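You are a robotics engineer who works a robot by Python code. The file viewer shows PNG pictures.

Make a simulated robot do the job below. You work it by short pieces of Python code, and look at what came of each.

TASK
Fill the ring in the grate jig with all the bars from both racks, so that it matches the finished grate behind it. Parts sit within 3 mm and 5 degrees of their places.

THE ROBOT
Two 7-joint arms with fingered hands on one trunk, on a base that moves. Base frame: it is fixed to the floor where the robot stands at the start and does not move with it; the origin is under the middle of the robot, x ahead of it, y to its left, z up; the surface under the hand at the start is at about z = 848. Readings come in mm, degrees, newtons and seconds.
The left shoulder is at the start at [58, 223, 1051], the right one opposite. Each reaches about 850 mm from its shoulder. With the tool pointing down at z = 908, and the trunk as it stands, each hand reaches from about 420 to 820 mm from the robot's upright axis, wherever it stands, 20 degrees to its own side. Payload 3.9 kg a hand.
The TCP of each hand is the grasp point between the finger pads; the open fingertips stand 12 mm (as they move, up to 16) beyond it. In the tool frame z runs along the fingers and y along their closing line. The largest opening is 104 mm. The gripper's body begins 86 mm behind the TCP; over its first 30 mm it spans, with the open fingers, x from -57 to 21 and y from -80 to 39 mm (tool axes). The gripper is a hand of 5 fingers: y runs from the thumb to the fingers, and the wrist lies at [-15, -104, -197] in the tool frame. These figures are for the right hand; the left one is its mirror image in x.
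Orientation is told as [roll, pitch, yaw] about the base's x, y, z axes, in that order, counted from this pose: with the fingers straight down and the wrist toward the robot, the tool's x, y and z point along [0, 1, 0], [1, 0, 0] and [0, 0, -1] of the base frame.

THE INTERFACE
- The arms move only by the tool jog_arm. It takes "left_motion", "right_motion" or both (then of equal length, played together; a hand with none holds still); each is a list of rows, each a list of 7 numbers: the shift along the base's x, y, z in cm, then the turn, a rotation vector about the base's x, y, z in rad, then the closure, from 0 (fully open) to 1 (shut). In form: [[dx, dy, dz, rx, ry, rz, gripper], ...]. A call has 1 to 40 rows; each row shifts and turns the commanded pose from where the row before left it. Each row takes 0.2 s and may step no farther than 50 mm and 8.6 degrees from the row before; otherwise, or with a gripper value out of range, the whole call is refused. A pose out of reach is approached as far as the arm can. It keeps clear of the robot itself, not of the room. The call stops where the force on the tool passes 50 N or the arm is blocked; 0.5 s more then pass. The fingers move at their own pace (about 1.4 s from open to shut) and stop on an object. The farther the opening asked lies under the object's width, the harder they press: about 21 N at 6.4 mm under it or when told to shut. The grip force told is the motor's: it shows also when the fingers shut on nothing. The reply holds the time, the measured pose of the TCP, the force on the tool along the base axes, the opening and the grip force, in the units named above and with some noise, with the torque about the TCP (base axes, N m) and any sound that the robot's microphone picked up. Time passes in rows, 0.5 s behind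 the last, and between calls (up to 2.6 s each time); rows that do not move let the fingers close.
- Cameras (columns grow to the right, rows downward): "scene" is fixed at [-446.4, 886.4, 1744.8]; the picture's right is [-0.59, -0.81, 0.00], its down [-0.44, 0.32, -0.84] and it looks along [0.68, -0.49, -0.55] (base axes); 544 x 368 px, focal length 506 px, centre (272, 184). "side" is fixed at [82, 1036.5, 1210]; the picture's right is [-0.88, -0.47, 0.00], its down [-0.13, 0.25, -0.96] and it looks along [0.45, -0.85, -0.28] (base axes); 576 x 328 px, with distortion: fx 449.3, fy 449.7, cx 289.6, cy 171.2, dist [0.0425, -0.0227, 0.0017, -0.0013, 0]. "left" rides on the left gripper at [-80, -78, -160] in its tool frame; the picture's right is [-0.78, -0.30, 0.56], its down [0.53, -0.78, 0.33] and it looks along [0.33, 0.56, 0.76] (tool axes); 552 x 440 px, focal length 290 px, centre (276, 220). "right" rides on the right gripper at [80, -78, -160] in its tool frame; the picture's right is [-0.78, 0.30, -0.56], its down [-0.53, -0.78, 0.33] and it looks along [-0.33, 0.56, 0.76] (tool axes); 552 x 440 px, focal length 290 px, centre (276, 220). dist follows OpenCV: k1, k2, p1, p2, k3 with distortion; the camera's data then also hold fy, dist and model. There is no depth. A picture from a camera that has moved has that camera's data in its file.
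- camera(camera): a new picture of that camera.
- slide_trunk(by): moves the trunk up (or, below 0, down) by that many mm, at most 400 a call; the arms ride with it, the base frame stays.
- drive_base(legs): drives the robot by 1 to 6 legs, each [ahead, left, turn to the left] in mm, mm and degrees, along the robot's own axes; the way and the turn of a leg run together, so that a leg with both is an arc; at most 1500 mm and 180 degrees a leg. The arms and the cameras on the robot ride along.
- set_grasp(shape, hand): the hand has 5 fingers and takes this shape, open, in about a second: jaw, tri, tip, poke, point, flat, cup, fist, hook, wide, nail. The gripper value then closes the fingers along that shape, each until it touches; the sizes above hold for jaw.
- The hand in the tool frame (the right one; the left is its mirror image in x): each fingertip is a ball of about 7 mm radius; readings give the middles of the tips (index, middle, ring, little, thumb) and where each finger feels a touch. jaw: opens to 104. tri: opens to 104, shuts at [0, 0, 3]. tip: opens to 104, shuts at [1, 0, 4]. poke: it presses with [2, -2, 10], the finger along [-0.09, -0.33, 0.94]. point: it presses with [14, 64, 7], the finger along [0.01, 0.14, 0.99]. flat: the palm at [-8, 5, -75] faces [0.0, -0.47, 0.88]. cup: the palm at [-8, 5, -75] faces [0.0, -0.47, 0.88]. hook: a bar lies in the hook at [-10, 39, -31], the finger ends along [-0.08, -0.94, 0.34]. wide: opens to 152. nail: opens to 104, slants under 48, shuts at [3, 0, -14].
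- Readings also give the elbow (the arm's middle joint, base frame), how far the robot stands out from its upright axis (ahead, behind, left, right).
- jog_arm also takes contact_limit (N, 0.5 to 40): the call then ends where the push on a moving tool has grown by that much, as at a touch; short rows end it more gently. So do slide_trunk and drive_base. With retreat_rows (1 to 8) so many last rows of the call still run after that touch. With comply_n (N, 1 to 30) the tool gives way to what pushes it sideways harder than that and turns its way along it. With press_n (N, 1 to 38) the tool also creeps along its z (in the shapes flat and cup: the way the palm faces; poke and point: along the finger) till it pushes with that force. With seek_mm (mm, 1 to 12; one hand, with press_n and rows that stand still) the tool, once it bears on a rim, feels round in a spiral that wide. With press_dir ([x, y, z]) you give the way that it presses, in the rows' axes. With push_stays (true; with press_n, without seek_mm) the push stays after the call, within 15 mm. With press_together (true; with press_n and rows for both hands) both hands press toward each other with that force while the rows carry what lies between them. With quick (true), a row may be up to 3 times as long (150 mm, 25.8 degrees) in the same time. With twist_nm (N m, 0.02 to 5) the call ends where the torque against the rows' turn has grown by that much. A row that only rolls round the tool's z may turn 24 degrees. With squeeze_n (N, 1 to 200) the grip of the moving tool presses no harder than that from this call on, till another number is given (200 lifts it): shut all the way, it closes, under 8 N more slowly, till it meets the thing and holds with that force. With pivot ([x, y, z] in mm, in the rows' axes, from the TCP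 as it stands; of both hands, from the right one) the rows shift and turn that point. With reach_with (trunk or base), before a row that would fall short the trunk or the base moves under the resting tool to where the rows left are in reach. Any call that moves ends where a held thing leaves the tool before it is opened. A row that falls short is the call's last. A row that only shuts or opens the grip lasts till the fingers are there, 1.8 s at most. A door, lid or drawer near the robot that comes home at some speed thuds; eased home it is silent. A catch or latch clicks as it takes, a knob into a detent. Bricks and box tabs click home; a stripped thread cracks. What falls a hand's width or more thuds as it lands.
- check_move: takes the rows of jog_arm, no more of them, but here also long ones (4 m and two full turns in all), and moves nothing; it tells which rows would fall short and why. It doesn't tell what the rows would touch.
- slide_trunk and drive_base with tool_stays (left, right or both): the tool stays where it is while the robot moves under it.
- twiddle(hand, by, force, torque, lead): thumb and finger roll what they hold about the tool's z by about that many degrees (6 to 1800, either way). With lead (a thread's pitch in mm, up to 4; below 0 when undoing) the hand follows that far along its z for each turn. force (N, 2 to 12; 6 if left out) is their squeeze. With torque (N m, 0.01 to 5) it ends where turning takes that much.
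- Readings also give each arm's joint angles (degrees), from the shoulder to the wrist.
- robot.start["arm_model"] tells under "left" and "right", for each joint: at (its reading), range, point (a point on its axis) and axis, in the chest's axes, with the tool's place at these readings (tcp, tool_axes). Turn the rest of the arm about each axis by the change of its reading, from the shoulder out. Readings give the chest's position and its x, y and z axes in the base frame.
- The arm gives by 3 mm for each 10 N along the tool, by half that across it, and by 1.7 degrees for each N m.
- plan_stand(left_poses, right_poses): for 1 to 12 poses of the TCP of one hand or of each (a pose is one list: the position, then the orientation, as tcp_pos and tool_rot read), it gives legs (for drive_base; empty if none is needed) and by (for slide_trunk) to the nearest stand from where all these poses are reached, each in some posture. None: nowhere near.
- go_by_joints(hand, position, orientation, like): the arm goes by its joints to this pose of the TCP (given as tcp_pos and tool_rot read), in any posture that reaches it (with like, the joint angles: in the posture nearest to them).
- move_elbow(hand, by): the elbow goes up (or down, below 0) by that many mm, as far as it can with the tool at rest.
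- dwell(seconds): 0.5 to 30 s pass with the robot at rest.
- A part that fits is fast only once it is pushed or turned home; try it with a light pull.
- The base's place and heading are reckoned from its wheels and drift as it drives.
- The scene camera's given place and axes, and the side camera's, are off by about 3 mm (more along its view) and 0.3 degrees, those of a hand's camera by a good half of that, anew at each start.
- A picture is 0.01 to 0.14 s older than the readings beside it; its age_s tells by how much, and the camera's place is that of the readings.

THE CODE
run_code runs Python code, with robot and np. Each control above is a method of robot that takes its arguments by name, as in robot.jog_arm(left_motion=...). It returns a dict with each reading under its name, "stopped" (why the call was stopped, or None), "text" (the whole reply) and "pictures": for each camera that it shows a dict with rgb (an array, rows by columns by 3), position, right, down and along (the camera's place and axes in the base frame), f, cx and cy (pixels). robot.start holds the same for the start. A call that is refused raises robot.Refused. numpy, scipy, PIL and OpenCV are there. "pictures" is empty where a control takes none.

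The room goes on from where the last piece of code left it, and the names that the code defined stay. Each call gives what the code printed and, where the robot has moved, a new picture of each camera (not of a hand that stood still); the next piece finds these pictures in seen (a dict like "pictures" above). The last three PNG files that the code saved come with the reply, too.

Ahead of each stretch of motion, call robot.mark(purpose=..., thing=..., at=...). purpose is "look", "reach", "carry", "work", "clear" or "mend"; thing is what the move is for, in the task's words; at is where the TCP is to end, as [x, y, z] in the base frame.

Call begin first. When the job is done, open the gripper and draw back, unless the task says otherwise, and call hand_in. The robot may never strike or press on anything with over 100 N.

Request:
begin()

```text
The code runs in /workdir/runs/start0.
time: 0.0
left_tcp_pos: [358.7, 463.2, 1112.8]
left_tool_rot: [-0.2, 0.1, 0.1]
left_contact_force: [-0.3, -0.4, 0.4]
left_torque: [-0.02, 0.01, 0.0]
left_finger_gap: 103.5
left_grip_force: 0.2
left_shape: jaw
left_fingertips: [[-6.1, 58.0, 3.8], [11.0, 58.5, 4.4], [28.3, 60.3, -0.2], [43.3, 57.2, -19.6], [0.1, -59.3, 2.9]]
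left_joint angles: [47.9, 112.0, -3.2, 105.9, 110.7, -82.5, 13.7]
left_elbow: [-2.0, 523.9, 1158.4]
right_tcp_pos: [434.0, 40.0, 1115.4]
right_tool_rot: [-0.2, 0.0, -0.1]
right_contact_force: [0.0, 0.6, -0.5]
right_torque: [0.02, 0.01, -0.03]
right_finger_gap: 103.7
right_grip_force: 0.1
right_shape: jaw
right_fingertips: [[6.1, 58.8, 2.6], [-10.7, 59.1, 3.7], [-28.1, 59.2, -0.4], [-43.0, 56.6, -19.7], [0.2, -59.0, 2.2]]
right_joint angles: [134.1, 11.9, -78.8, 96.3, -91.2, 100.8, -96.0]
right_elbow: [320.2, -269.2, 1238.0]
trunk travel left (down, up): [-175.0, 216.0]
robot x, y, heading: [0.9, -1.2, -0.2]
stands out: [511.0, 424.0, 600.0, 328.0]
chest position: [19.0, 3.4, 1056.4]
chest axes: [[0.9859, -0.0004, -0.1672], [0.0, 1.0, -0.0021], [0.1672, 0.0021, 0.9859]]
at 0 s; pictures: scene, right, left, side
```

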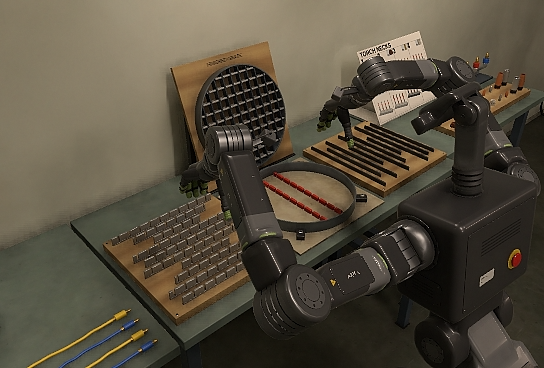

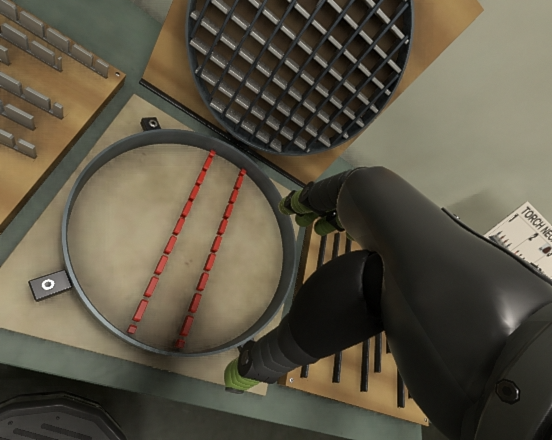

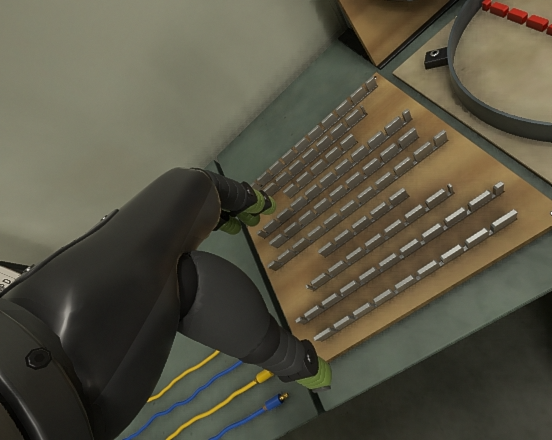

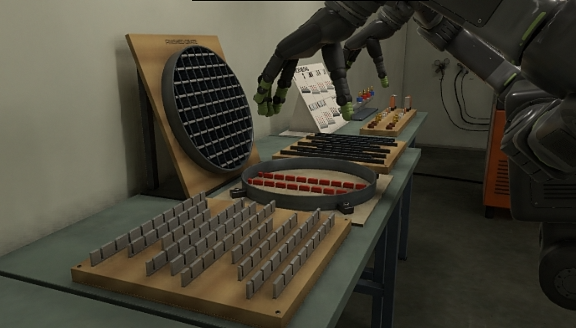

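```python
import numpy as np, cv2
from PIL import Image
print(robot.start.keys())
P=robot.start['pictures']
for k,v in P.items():
    print(k,{a:(b if a!='rgb' else b.shape) for a,b in v.items()})
print(robot.start['arm_model'])
def save(img,name,s=3,box=None):
    if box is not None:
        x0,y0,x1,y1=box; img=img[y0:y1,x0:x1]
    im=cv2.resize(img,None,fx=s,fy=s,interpolation=cv2.INTER_CUBIC)
    Image.fromarray(im).save(name)
save(P['scene']['rgb'],'scene.png',3)
save(P['right']['rgb'],'right.png',3)
save(P['left']['rgb'],'left.png',3)
```

```text
dict_keys(['stopped', 'text', 'time', 'left_tcp_pos', 'left_tool_rot', 'left_contact_force', 'left_torque', 'left_finger_gap', 'left_grip_force', 'left_shape', 'left_fingertips', 'left_joint angles', 'left_elbow', 'right_tcp_pos', 'right_tool_rot', 'right_contact_force', 'right_torque', 'right_finger_gap', 'right_grip_force', 'right_shape', 'right_fingertips', 'right_joint angles', 'right_elbow', 'trunk travel left (down, up)', 'robot x, y, heading', 'stands out', 'chest position', 'chest axes', 'pictures', 'arm_model'])
scene {'position': array([-446.4,  886.4, 1744.8]), 'right': array([-0.5876, -0.8091,  0.    ]), 'down': array([-0.4413,  0.3205, -0.8382]), 'along': array([ 0.6782, -0.4926, -0.5454]), 'f': 505.5, 'cx': 272.0, 'cy': 184.0, 'age_s': 0.054, 'rgb': (368, 544, 3)}
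right {'position': array([ 358.7,  119.6, 1276.6]), 'right': array([ 0.2974, -0.7757,  0.5566]), 'down': array([-0.7779, -0.5349, -0.3299]), 'along': array([ 0.5536, -0.3349, -0.7625]), 'f': 290.1, 'cx': 276.0, 'cy': 220.0, 'age_s': 0.032, 'rgb': (440, 552, 3)}
left {'position': array([ 280.4,  382. , 1272.3]), 'right': array([-0.294 , -0.7776, -0.5559]), 'down': array([-0.7775,  0.5329, -0.3341]), 'along': array([ 0.556 ,  0.334 , -0.7611]), 'f': 290.1, 'cx': 276.0, 'cy': 220.0, 'age_s': 0.044, 'rgb': (440, 552, 3)}
side {'position': array([  82. , 1036.5, 1210. ]), 'right': array([-0.8813, -0.4726,  0.    ]), 'down': array([-0.1319,  0.246 , -0.9602]), 'along': array([ 0.4538, -0.8462, -0.2792]), 'f': 449.3, 'cx': 289.6, 'cy': 171.2, 'fy': 449.7, 'dist': array([ 0.0425, -0.0227,  0.0017, -0.0013,  0.    ]), 'model': 'radial', 'age_s': 0.054, 'rgb': (328, 576, 3)}
{'left': {'at': [47.91, 112.01, -3.21, 105.88, 110.72, -82.47, 13.71], 'range': [[-66.0, 170.0], [-23.0, 147.0], [-147.0, 147.0], [2.0, 144.0], [-164.0, 164.0], [-115.0, 115.0], [-172.0, 172.0]], 'point': [[39.2, 151.3, 0.8], [39.2, 220.8, 1.0], [11.8, 311.9, 25.9], [-38.0, 524.7, 98.0], [33.7, 520.0, 165.8], [189.3, 471.7, 291.3], [229.3, 471.9, 253.6]], 'axis': [[0.0004, -1.0, -0.0021], [0.6698, -0.0013, 0.7425], [0.2786, -0.9265, -0.253], [0.6497, 0.3758, -0.6608], [-0.7566, 0.2346, -0.6104], [-0.1603, -0.9715, -0.1746], [-0.7276, -0.0033, 0.686]], 'slides': [False, False, False, False, False, False, False], 'tcp': [325.5, 457.5, 114.4], 'tool_axes': [[-0.0023, 1.0, 0.0023], [0.9857, 0.0019, 0.1682], [0.1682, 0.0026, -0.9857]]}, 'right': {'at': [134.1, 11.89, -78.84, 96.28, -91.23, 100.78, -95.95], 'range': [[-66.0, 170.0], [-23.0, 147.0], [-147.0, 147.0], [2.0, 144.0], [-164.0, 164.0], [-115.0, 115.0], [-172.0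, 172.0]], 'point': [[39.3, -155.8, 0.2], [39.3, -225.3, 0.1], [108.3, -245.6, 67.0], [269.6, -274.0, 228.8], [277.1, -181.5, 262.8], [263.4, 19.2, 305.1], [303.3, 19.4, 267.3]], 'axis': [[0.0004, -1.0, -0.0021], [0.6964, 0.0017, -0.7177], [0.7023, -0.2073, 0.681], [-0.7118, -0.191, 0.6759], [-0.0668, 0.9764, 0.2055], [-0.6837, 0.1052, -0.7221], [0.7263, 0.0029, -0.6873]], 'slides': [False, False, False, False, False, False, False], 'tcp': [399.2, 34.9, 128.0], 'tool_axes': [[-0.0011, 1.0, 0.0031], [0.9861, 0.0005, 0.1664], [0.1664, 0.0033, -0.986]]}}
at 0 s; pictures: scene.png, right.png, left.png
```

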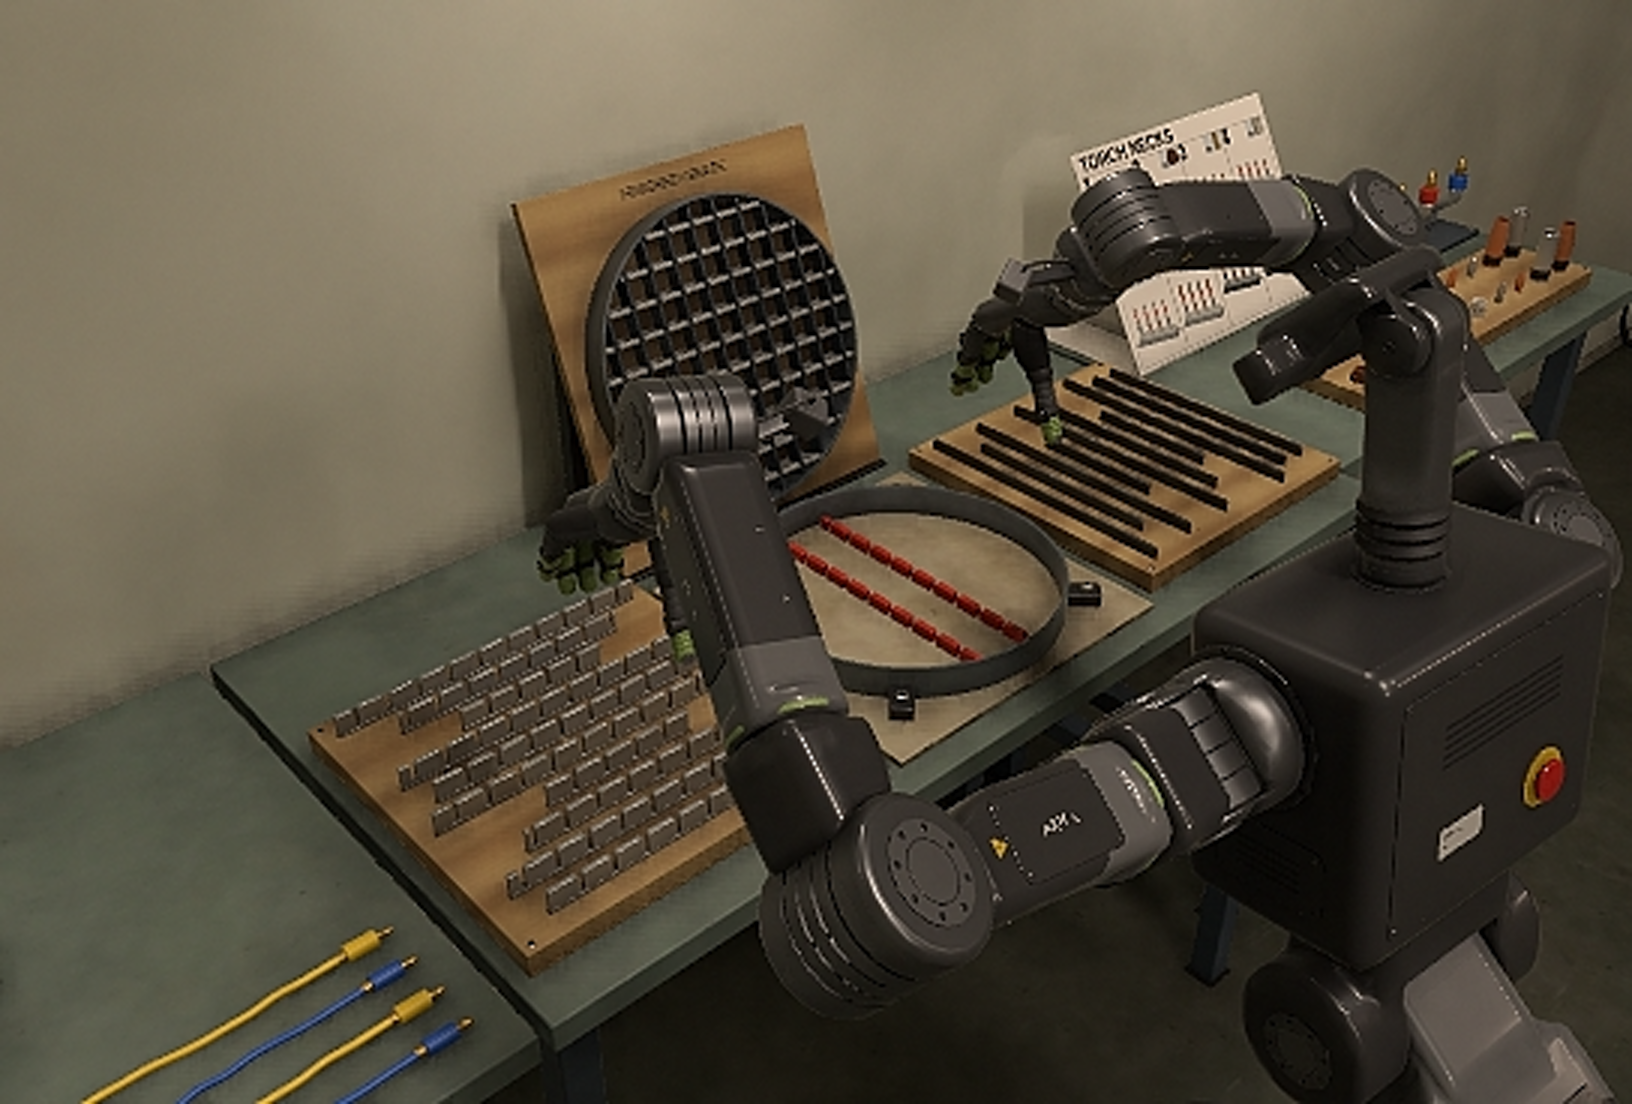

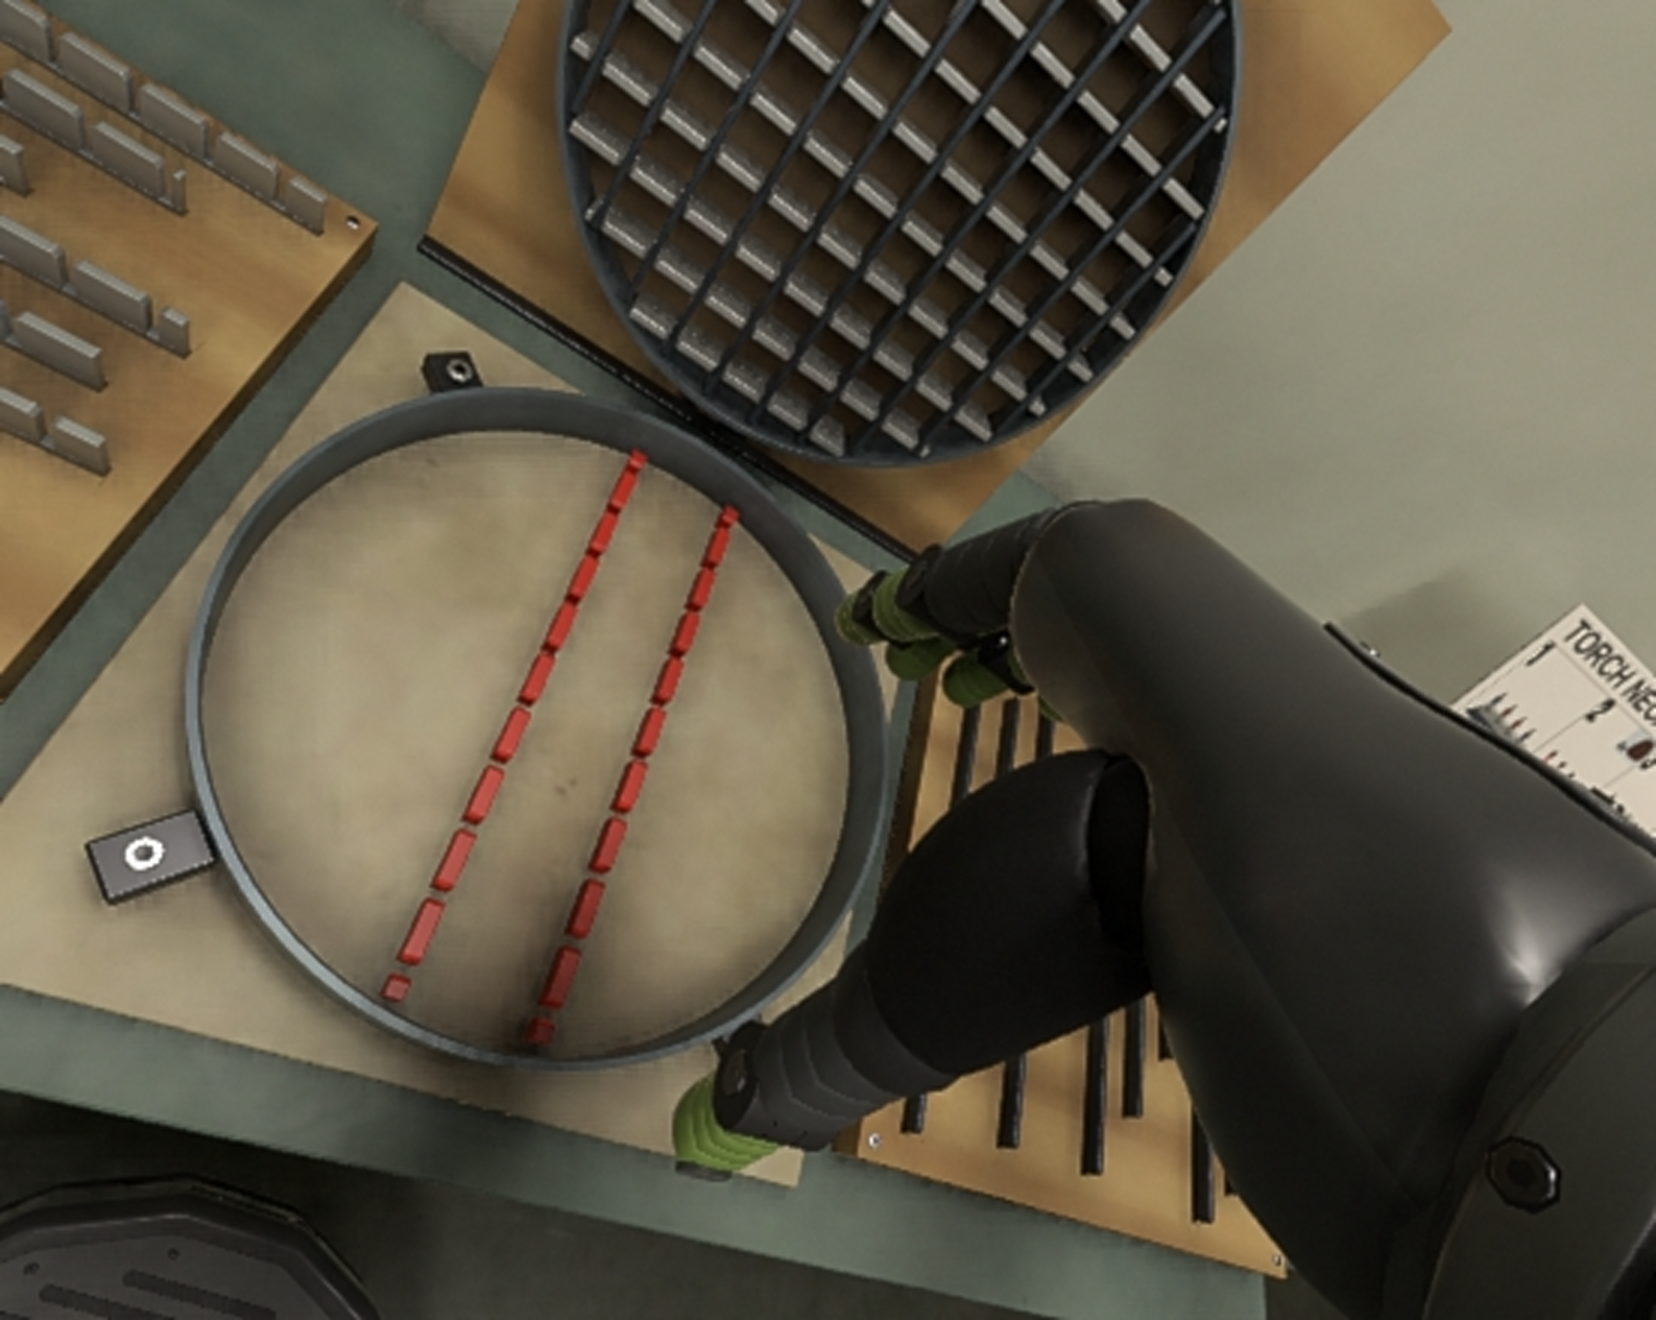

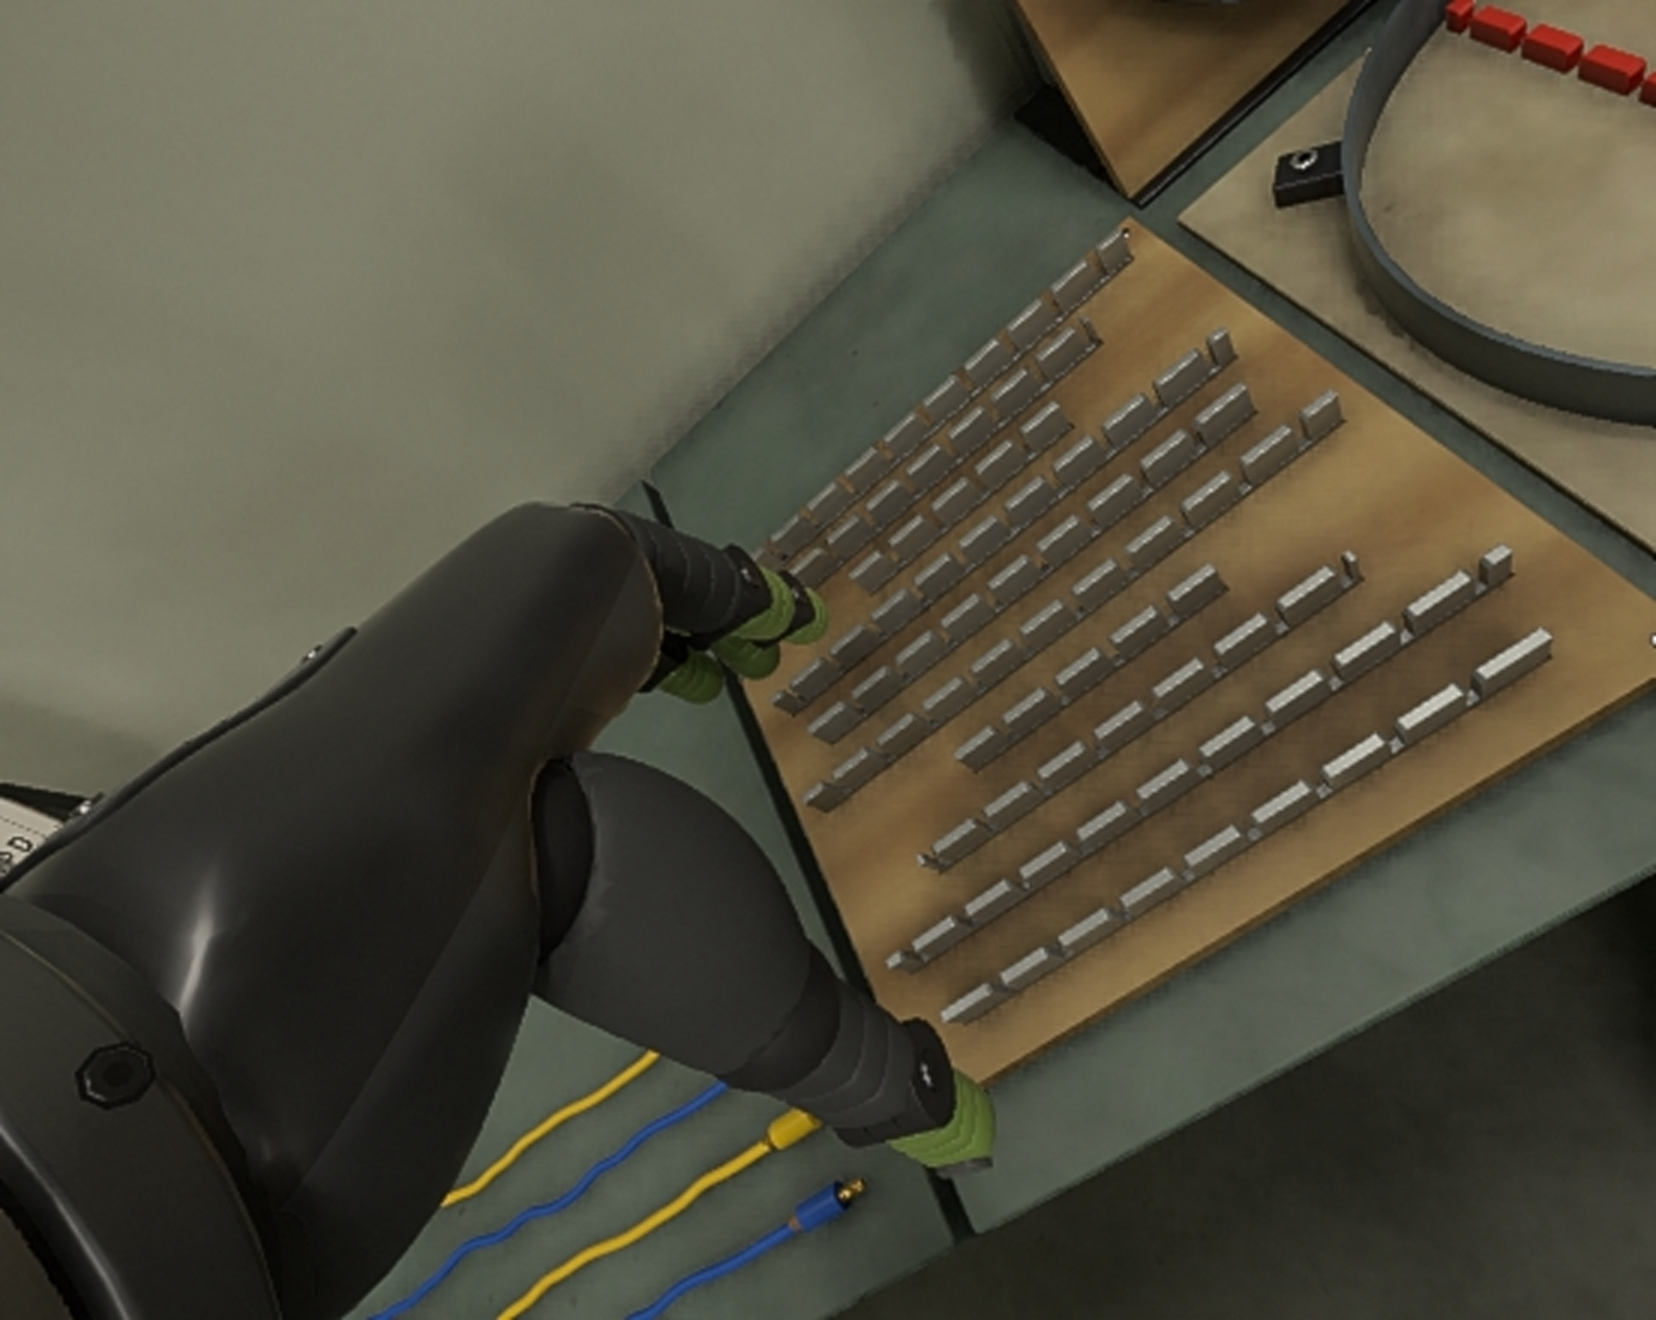

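```python
save(P['side']['rgb'],'side.png',4,(50,20,430,328))
save(P['scene']['rgb'],'scene_a.png',8,(160,30,310,180))
save(P['scene']['rgb'],'scene_b.png',8,(290,100,460,210))
```

```text
at 0 s; pictures: side.png, scene_a.png, scene_b.png
```

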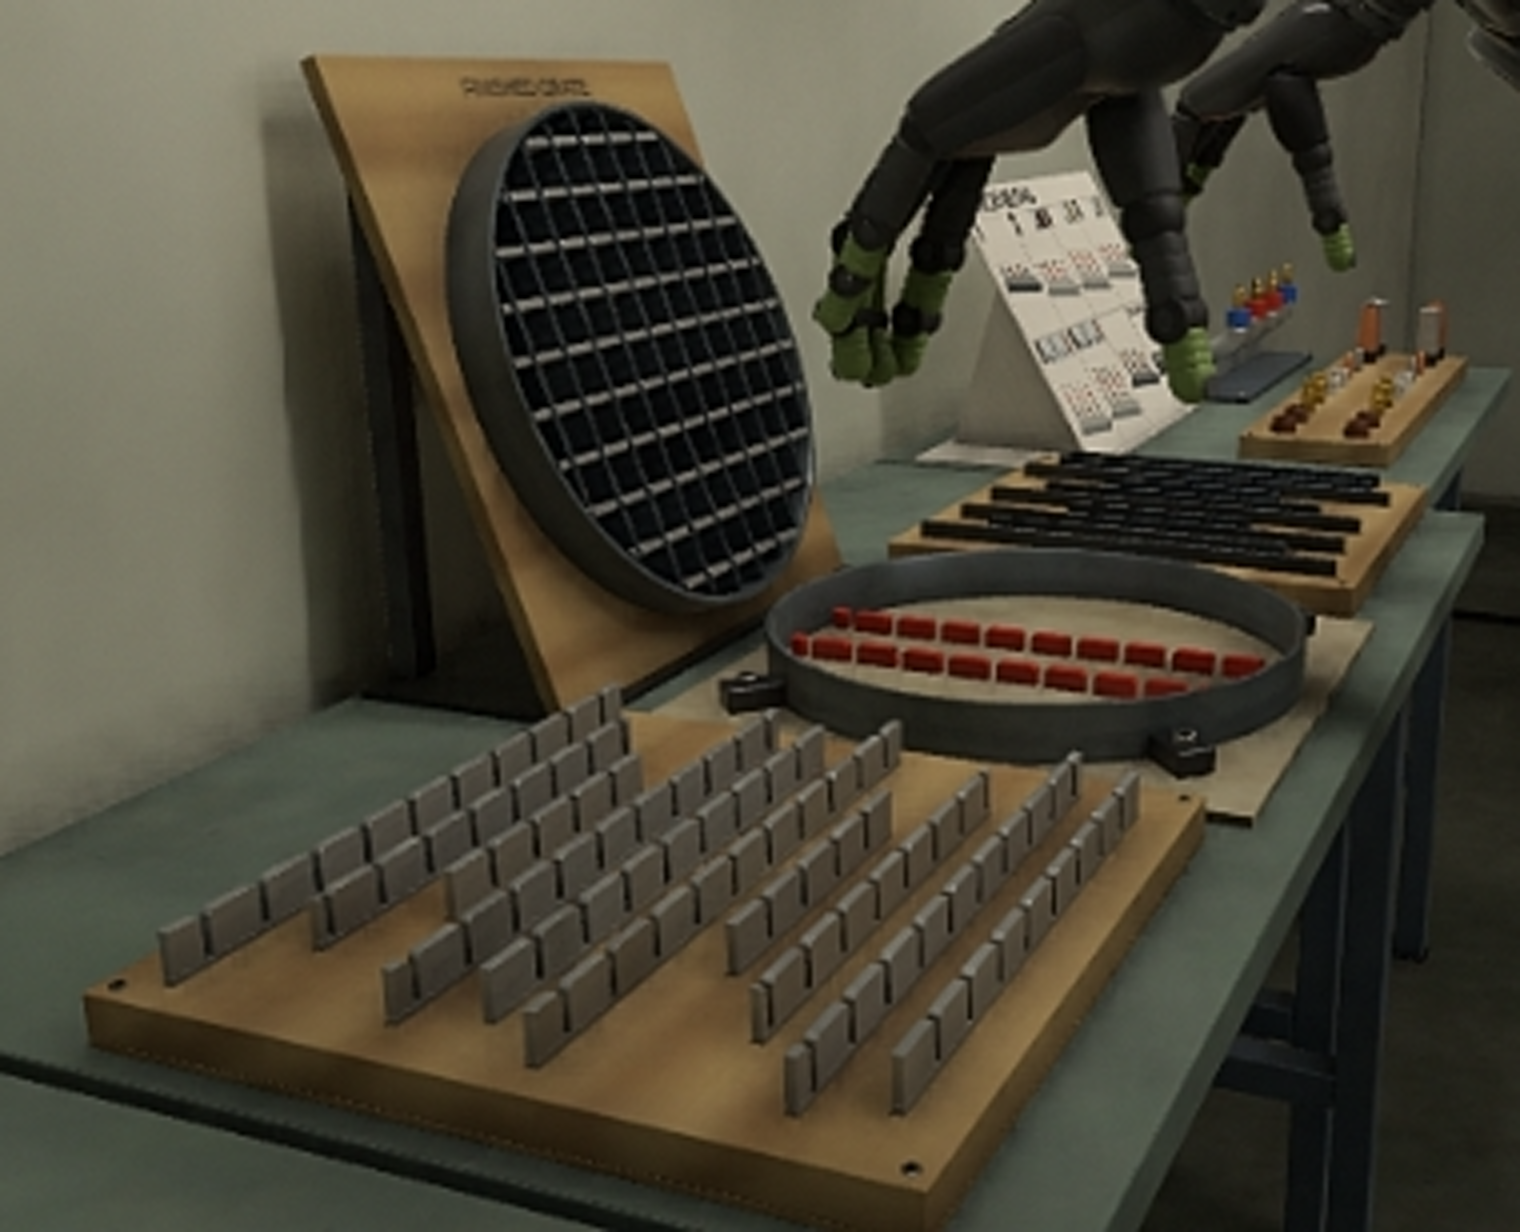

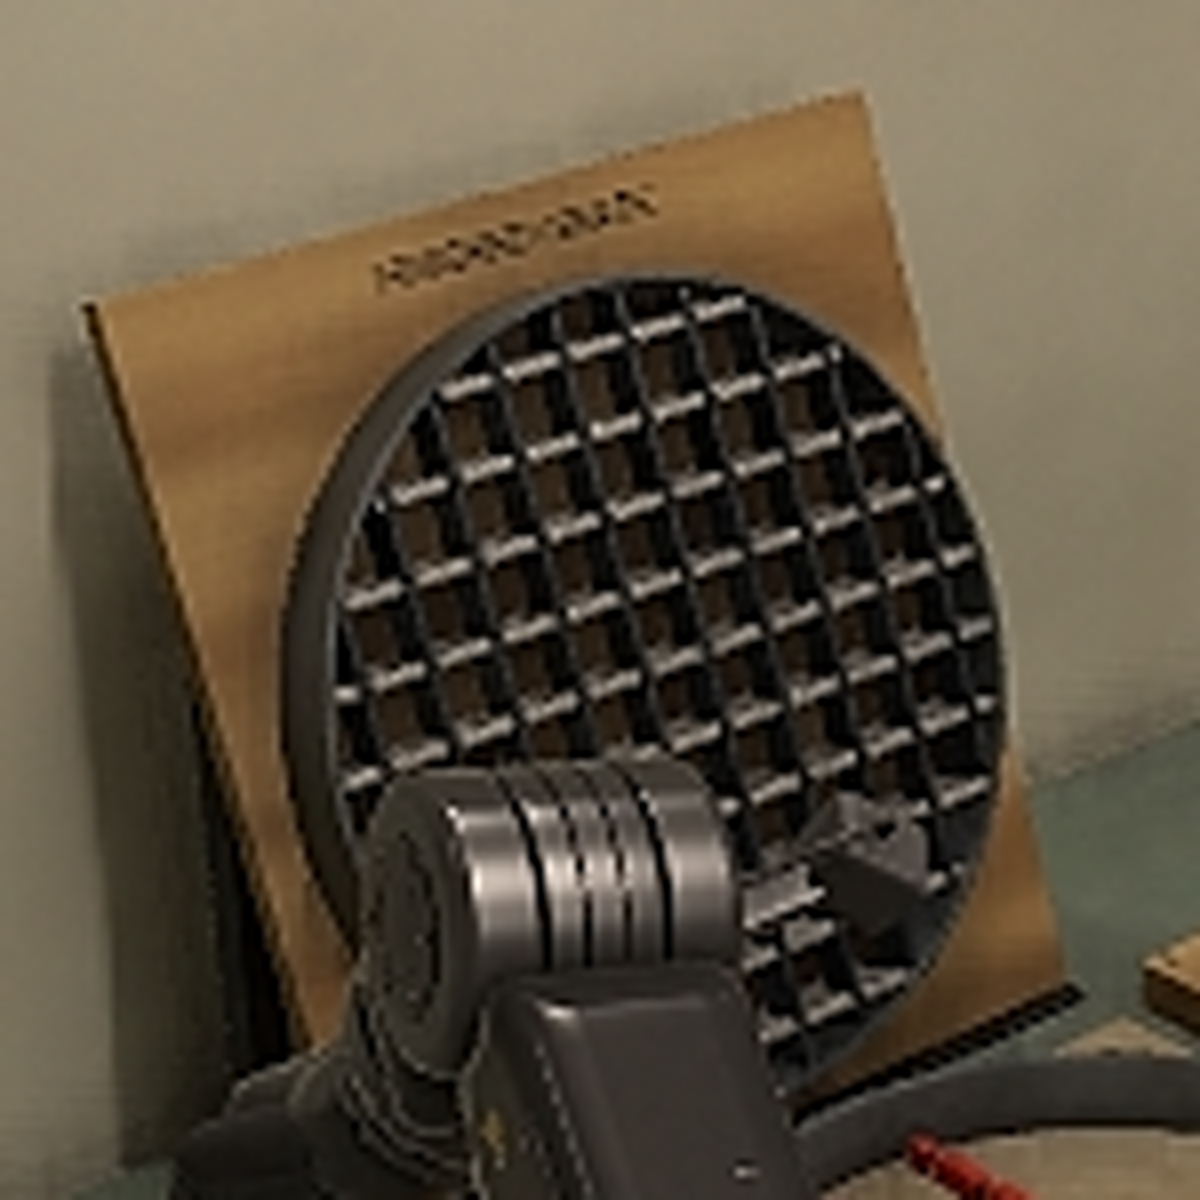

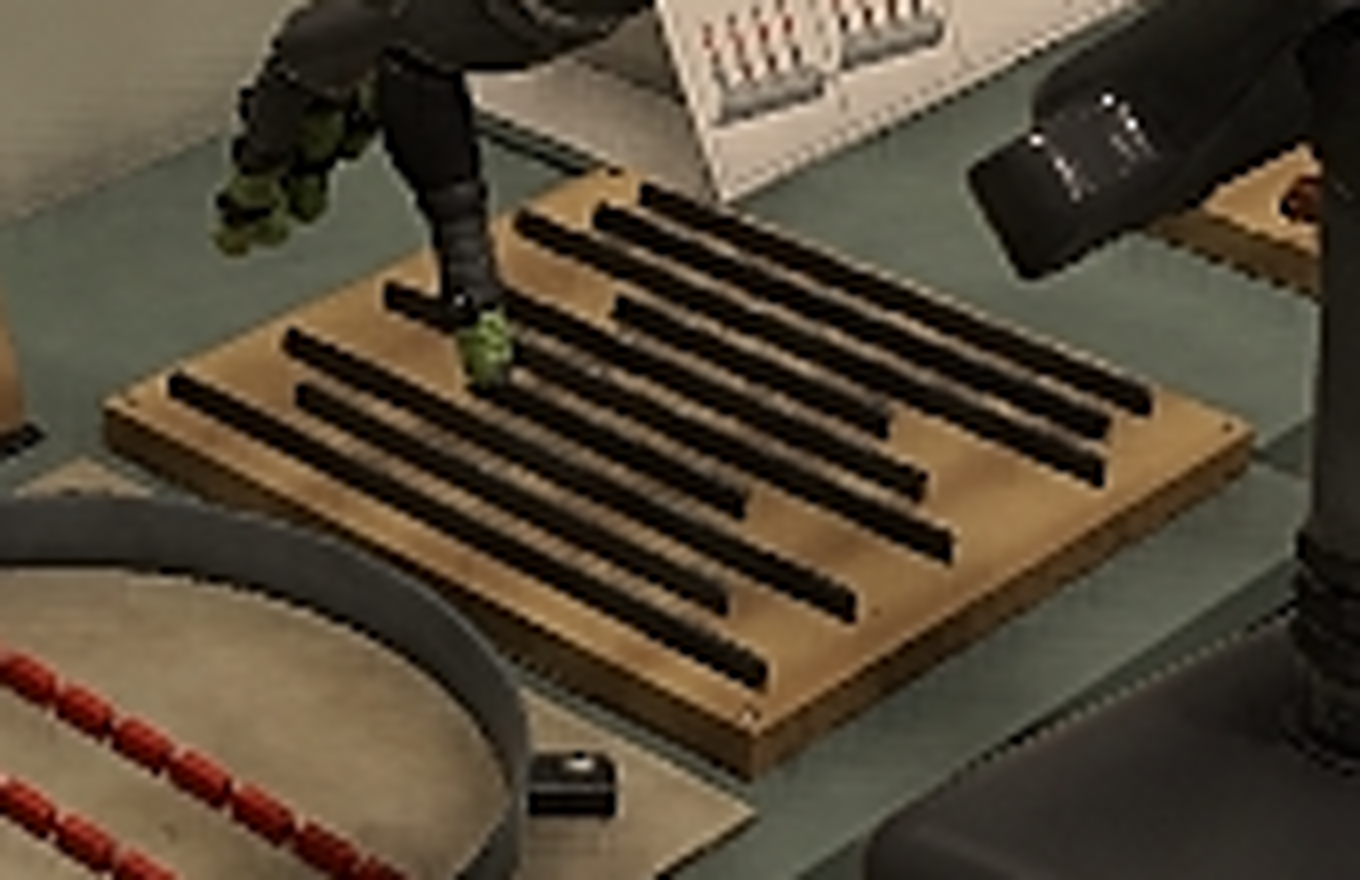

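```python
from scipy.spatial.transform import Rotation as Rot
def avgpic(cam,n=8):
    ps=[robot.camera(camera=cam)['pictures'][cam] for i in range(n)]
    p=dict(ps[0]); p['rgb']=np.mean([q['rgb'].astype(np.float32) for q in ps],0)
    for k in ['position','right','down','along']:
        p[k]=np.mean([q[k] for q in ps],0)
    p['sd']=np.std([q['position'] for q in ps],0)
    return p
def camR(p):
    R=np.array([p['right'],p['down'],p['along']],float)
    U,S,Vt=np.linalg.svd(R); return U@Vt
def proj(p,X):
    X=np.asarray(X,float); c=(X-p['position'])@camR(p).T
    x=c[...,0]/c[...,2]; y=c[...,1]/c[...,2]
    if 'dist' in p:
        k1,k2,p1,p2,k3=p['dist']; r2=x*x+y*y; s=1+k1*r2+k2*r2**2+k3*r2**3
        x,y=x*s+2*p1*x*y+p2*(r2+2*x*x), y*s+p1*(r2+2*y*y)+2*p2*x*y
    return np.stack([p['cx']+p['f']*x,p['cy']+p.get('fy',p['f'])*y],-1)
def ray(p,uv):
    uv=np.asarray(uv,float)
    x=(uv[...,0]-p['cx'])/p['f']; y=(uv[...,1]-p['cy'])/p.get('fy',p['f'])
    if 'dist' in p:
        k1,k2,p1,p2,k3=p['dist']; x0,y0=x.copy(),y.copy()
        for i in range(10):
            r2=x*x+y*y; s=1+k1*r2+k2*r2**2+k3*r2**3
            x=(x0-2*p1*x*y-p2*(r2+2*x*x))/s; y=(y0-p1*(r2+2*y*y)-2*p2*x*y)/s
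    d=np.stack([x,y,np.ones_like(x)],-1)@camR(p)
    return d/np.linalg.norm(d,axis=-1,keepdims=True)
def onz(p,uv,z):
    d=ray(p,uv); t=(z-p['position'][2])/d[...,2]
    return p['position']+d*t[...,None]
def tri(obs):
    A=np.zeros((3,3)); b=np.zeros(3)
    for p,uv in obs:
        d=ray(p,uv); M=np.eye(3)-np.outer(d,d); A+=M; b+=M@p['position']
    X=np.linalg.solve(A,b)
    return X,[np.round(proj(p,X)-uv,1) for p,uv in obs]
def sample(p,X,interp=cv2.INTER_CUBIC):
    uv=proj(p,X).astype(np.float32)-0.5
    return cv2.remap(np.asarray(p['rgb'],np.float32),uv[...,0],uv[...,1],interp)
def top(p,z,xr,yr,s=3,name=None,grid=50,gain=1):
    xs=np.arange(xr[1],xr[0],-1/s); ys=np.arange(yr[1],yr[0],-1/s)
    Y,X=np.meshgrid(ys,xs); im=sample(p,np.stack([X,Y,np.full_like(X,z)],-1))
    im=np.clip(im*gain,0,255).astype(np.uint8).copy()
    if grid:
        for x in np.arange(np.ceil(xr[0]/grid)*grid,xr[1],grid):
            r=int(round((xr[1]-x)*s)); cv2.line(im,(0,r),(14,r),(0,255,255),1); cv2.putText(im,'%d'%x,(16,r+4),0,0.45,(0,255,255),1)
        for y in np.arange(np.ceil(yr[0]/grid)*grid,yr[1],grid):
            c=int(round((yr[1]-y)*s)); cv2.line(im,(c,0),(c,14),(0,255,255),1); cv2.putText(im,'%d'%y,(c-12,28),0,0.45,(0,255,255),1)
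    if name: Image.fromarray(im).save(name)
    return im
def save(img,name,s=3,box=None,gain=1):
    if box is not None:
        x0,y0,x1,y1=box; img=img[y0:y1,x0:x1]
    im=cv2.resize(np.asarray(img,np.float32),None,fx=s,fy=s,interpolation=cv2.INTER_CUBIC)
    Image.fromarray(np.clip(im*gain,0,255).astype(np.uint8)).save(name)
A0={c:avgpic(c) for c in ['scene','side','left','right']}
for c in A0: print(c,A0[c]['position'],A0[c]['sd'])
r=robot.camera(camera='left'); print(r['text'])
# left rack far right corner screw, etc.
print(tri([(A0['right'],np.array([353,222])/3),(A0['left'],np.array([1127,235])/3)]))
print('plate corner',tri([(A0['right'],np.array([402,282])/3),(A0['left'],np.array([1178,218])/3)]))
print('clamp bolt',tri([(A0['right'],np.array([459,370])/3),(A0['left'],np.array([1303,159])/3),(A0['side'],np.array([745,679])/4+[50,20])]))
print('clamp bolt2',tri([(A0['right'],np.array([144,853])/3),(A0['scene'],np.array([902,694])/3),(A0['side'],np.array([1187,738])/4+[50,20])]))
print('rack near-left screw',tri([(A0['scene'],np.array([531,944])/3),(A0['side'],np.array([911,1168])/4+[50,20])]))
print('rack far-left screw',tri([(A0['scene'],np.array([321,731])/3),(A0['side'],np.array([117,985])/4+[50,20])]))
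print('rack near-right screw',tri([(A0['left'],np.array([1655,639])/3),(A0['side'],np.array([1184,798])/4+[50,20])]))
print('rack2 near-left screw',tri([(A0['right'],np.array([875,1140])/3),(A0['scene'],np.array([750,716])/8+[290,100])]))
print('rack2 near-right screw',tri([(A0['right'],np.array([1277,1260])/3),(A0['scene'],np.array([1228,428])/8+[290,100])]))
```

```text
scene [-446.4  886.4 1744.8] [5.68434189e-14 1.13686838e-13 2.27373675e-13]
side [  82.  1036.5 1210. ] [0. 0. 0.]
left [ 280.4  382.  1272.3] [5.68434189e-14 0.00000000e+00 0.00000000e+00]
right [ 358.7  119.6 1276.6] [5.68434189e-14 1.42108547e-14 2.27373675e-13]
taken
(array([714.12029369, 282.23646647, 864.93735432]), [array([-0.4,  1.2]), array([-0.8, -0.8])])
plate corner (array([715.52057384, 252.24825472, 848.10944143]), [array([-0.3,  0.7]), array([-0.5, -0.5])])
clamp bolt (array([674.44162401, 198.31608768, 867.2133116 ]), [array([0.2, 0.5]), array([-1.4, -0.4]), array([0.6, 0.2])])
clamp bolt2 (array([405.48810569, 169.71903668, 866.88103608]), [array([-0.3,  0.6]), array([-0.2, -0.6]), array([0.2, 0.6])])
rack near-left screw (array([337.847644  , 587.51419543, 864.41816359]), [array([-0.5, -1.6]), array([1.7, 2.4])])
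rack far-left screw (array([670.59416624, 627.48113423, 868.44598139]), [array([-0.7, -0.8]), array([1.5, 1.2])])
rack near-right screw (array([374.79596418, 250.68734099, 868.43155778]), [array([-1.3, -0.7]), array([0.7, 0.1])])
rack2 near-left screw (array([ 424.07482915, -186.32701667,  856.77906712]), [array([-1.1, -1.1]), array([ 0.6, -0.3])])
rack2 near-right screw (array([ 458.63354211, -523.95219017,  862.14261192]), [array([-2.2, -0.7]), array([ 0.6, -1. ])])
at 0 s; pictures: none, as the robot has not moved
```

```python
top(A0['right'],860,(330,750),(-180,280),3,'t_jig.png')
top(A0['left'],888,(320,740),(220,660),3,'t_left.png',gain=1.3)
top(A0['scene'],875,(380,780),(-560,-120),3,'t_right.png',gain=1.5)
```

```text
at 0 s; pictures: t_jig.png, t_left.png, t_right.png
```

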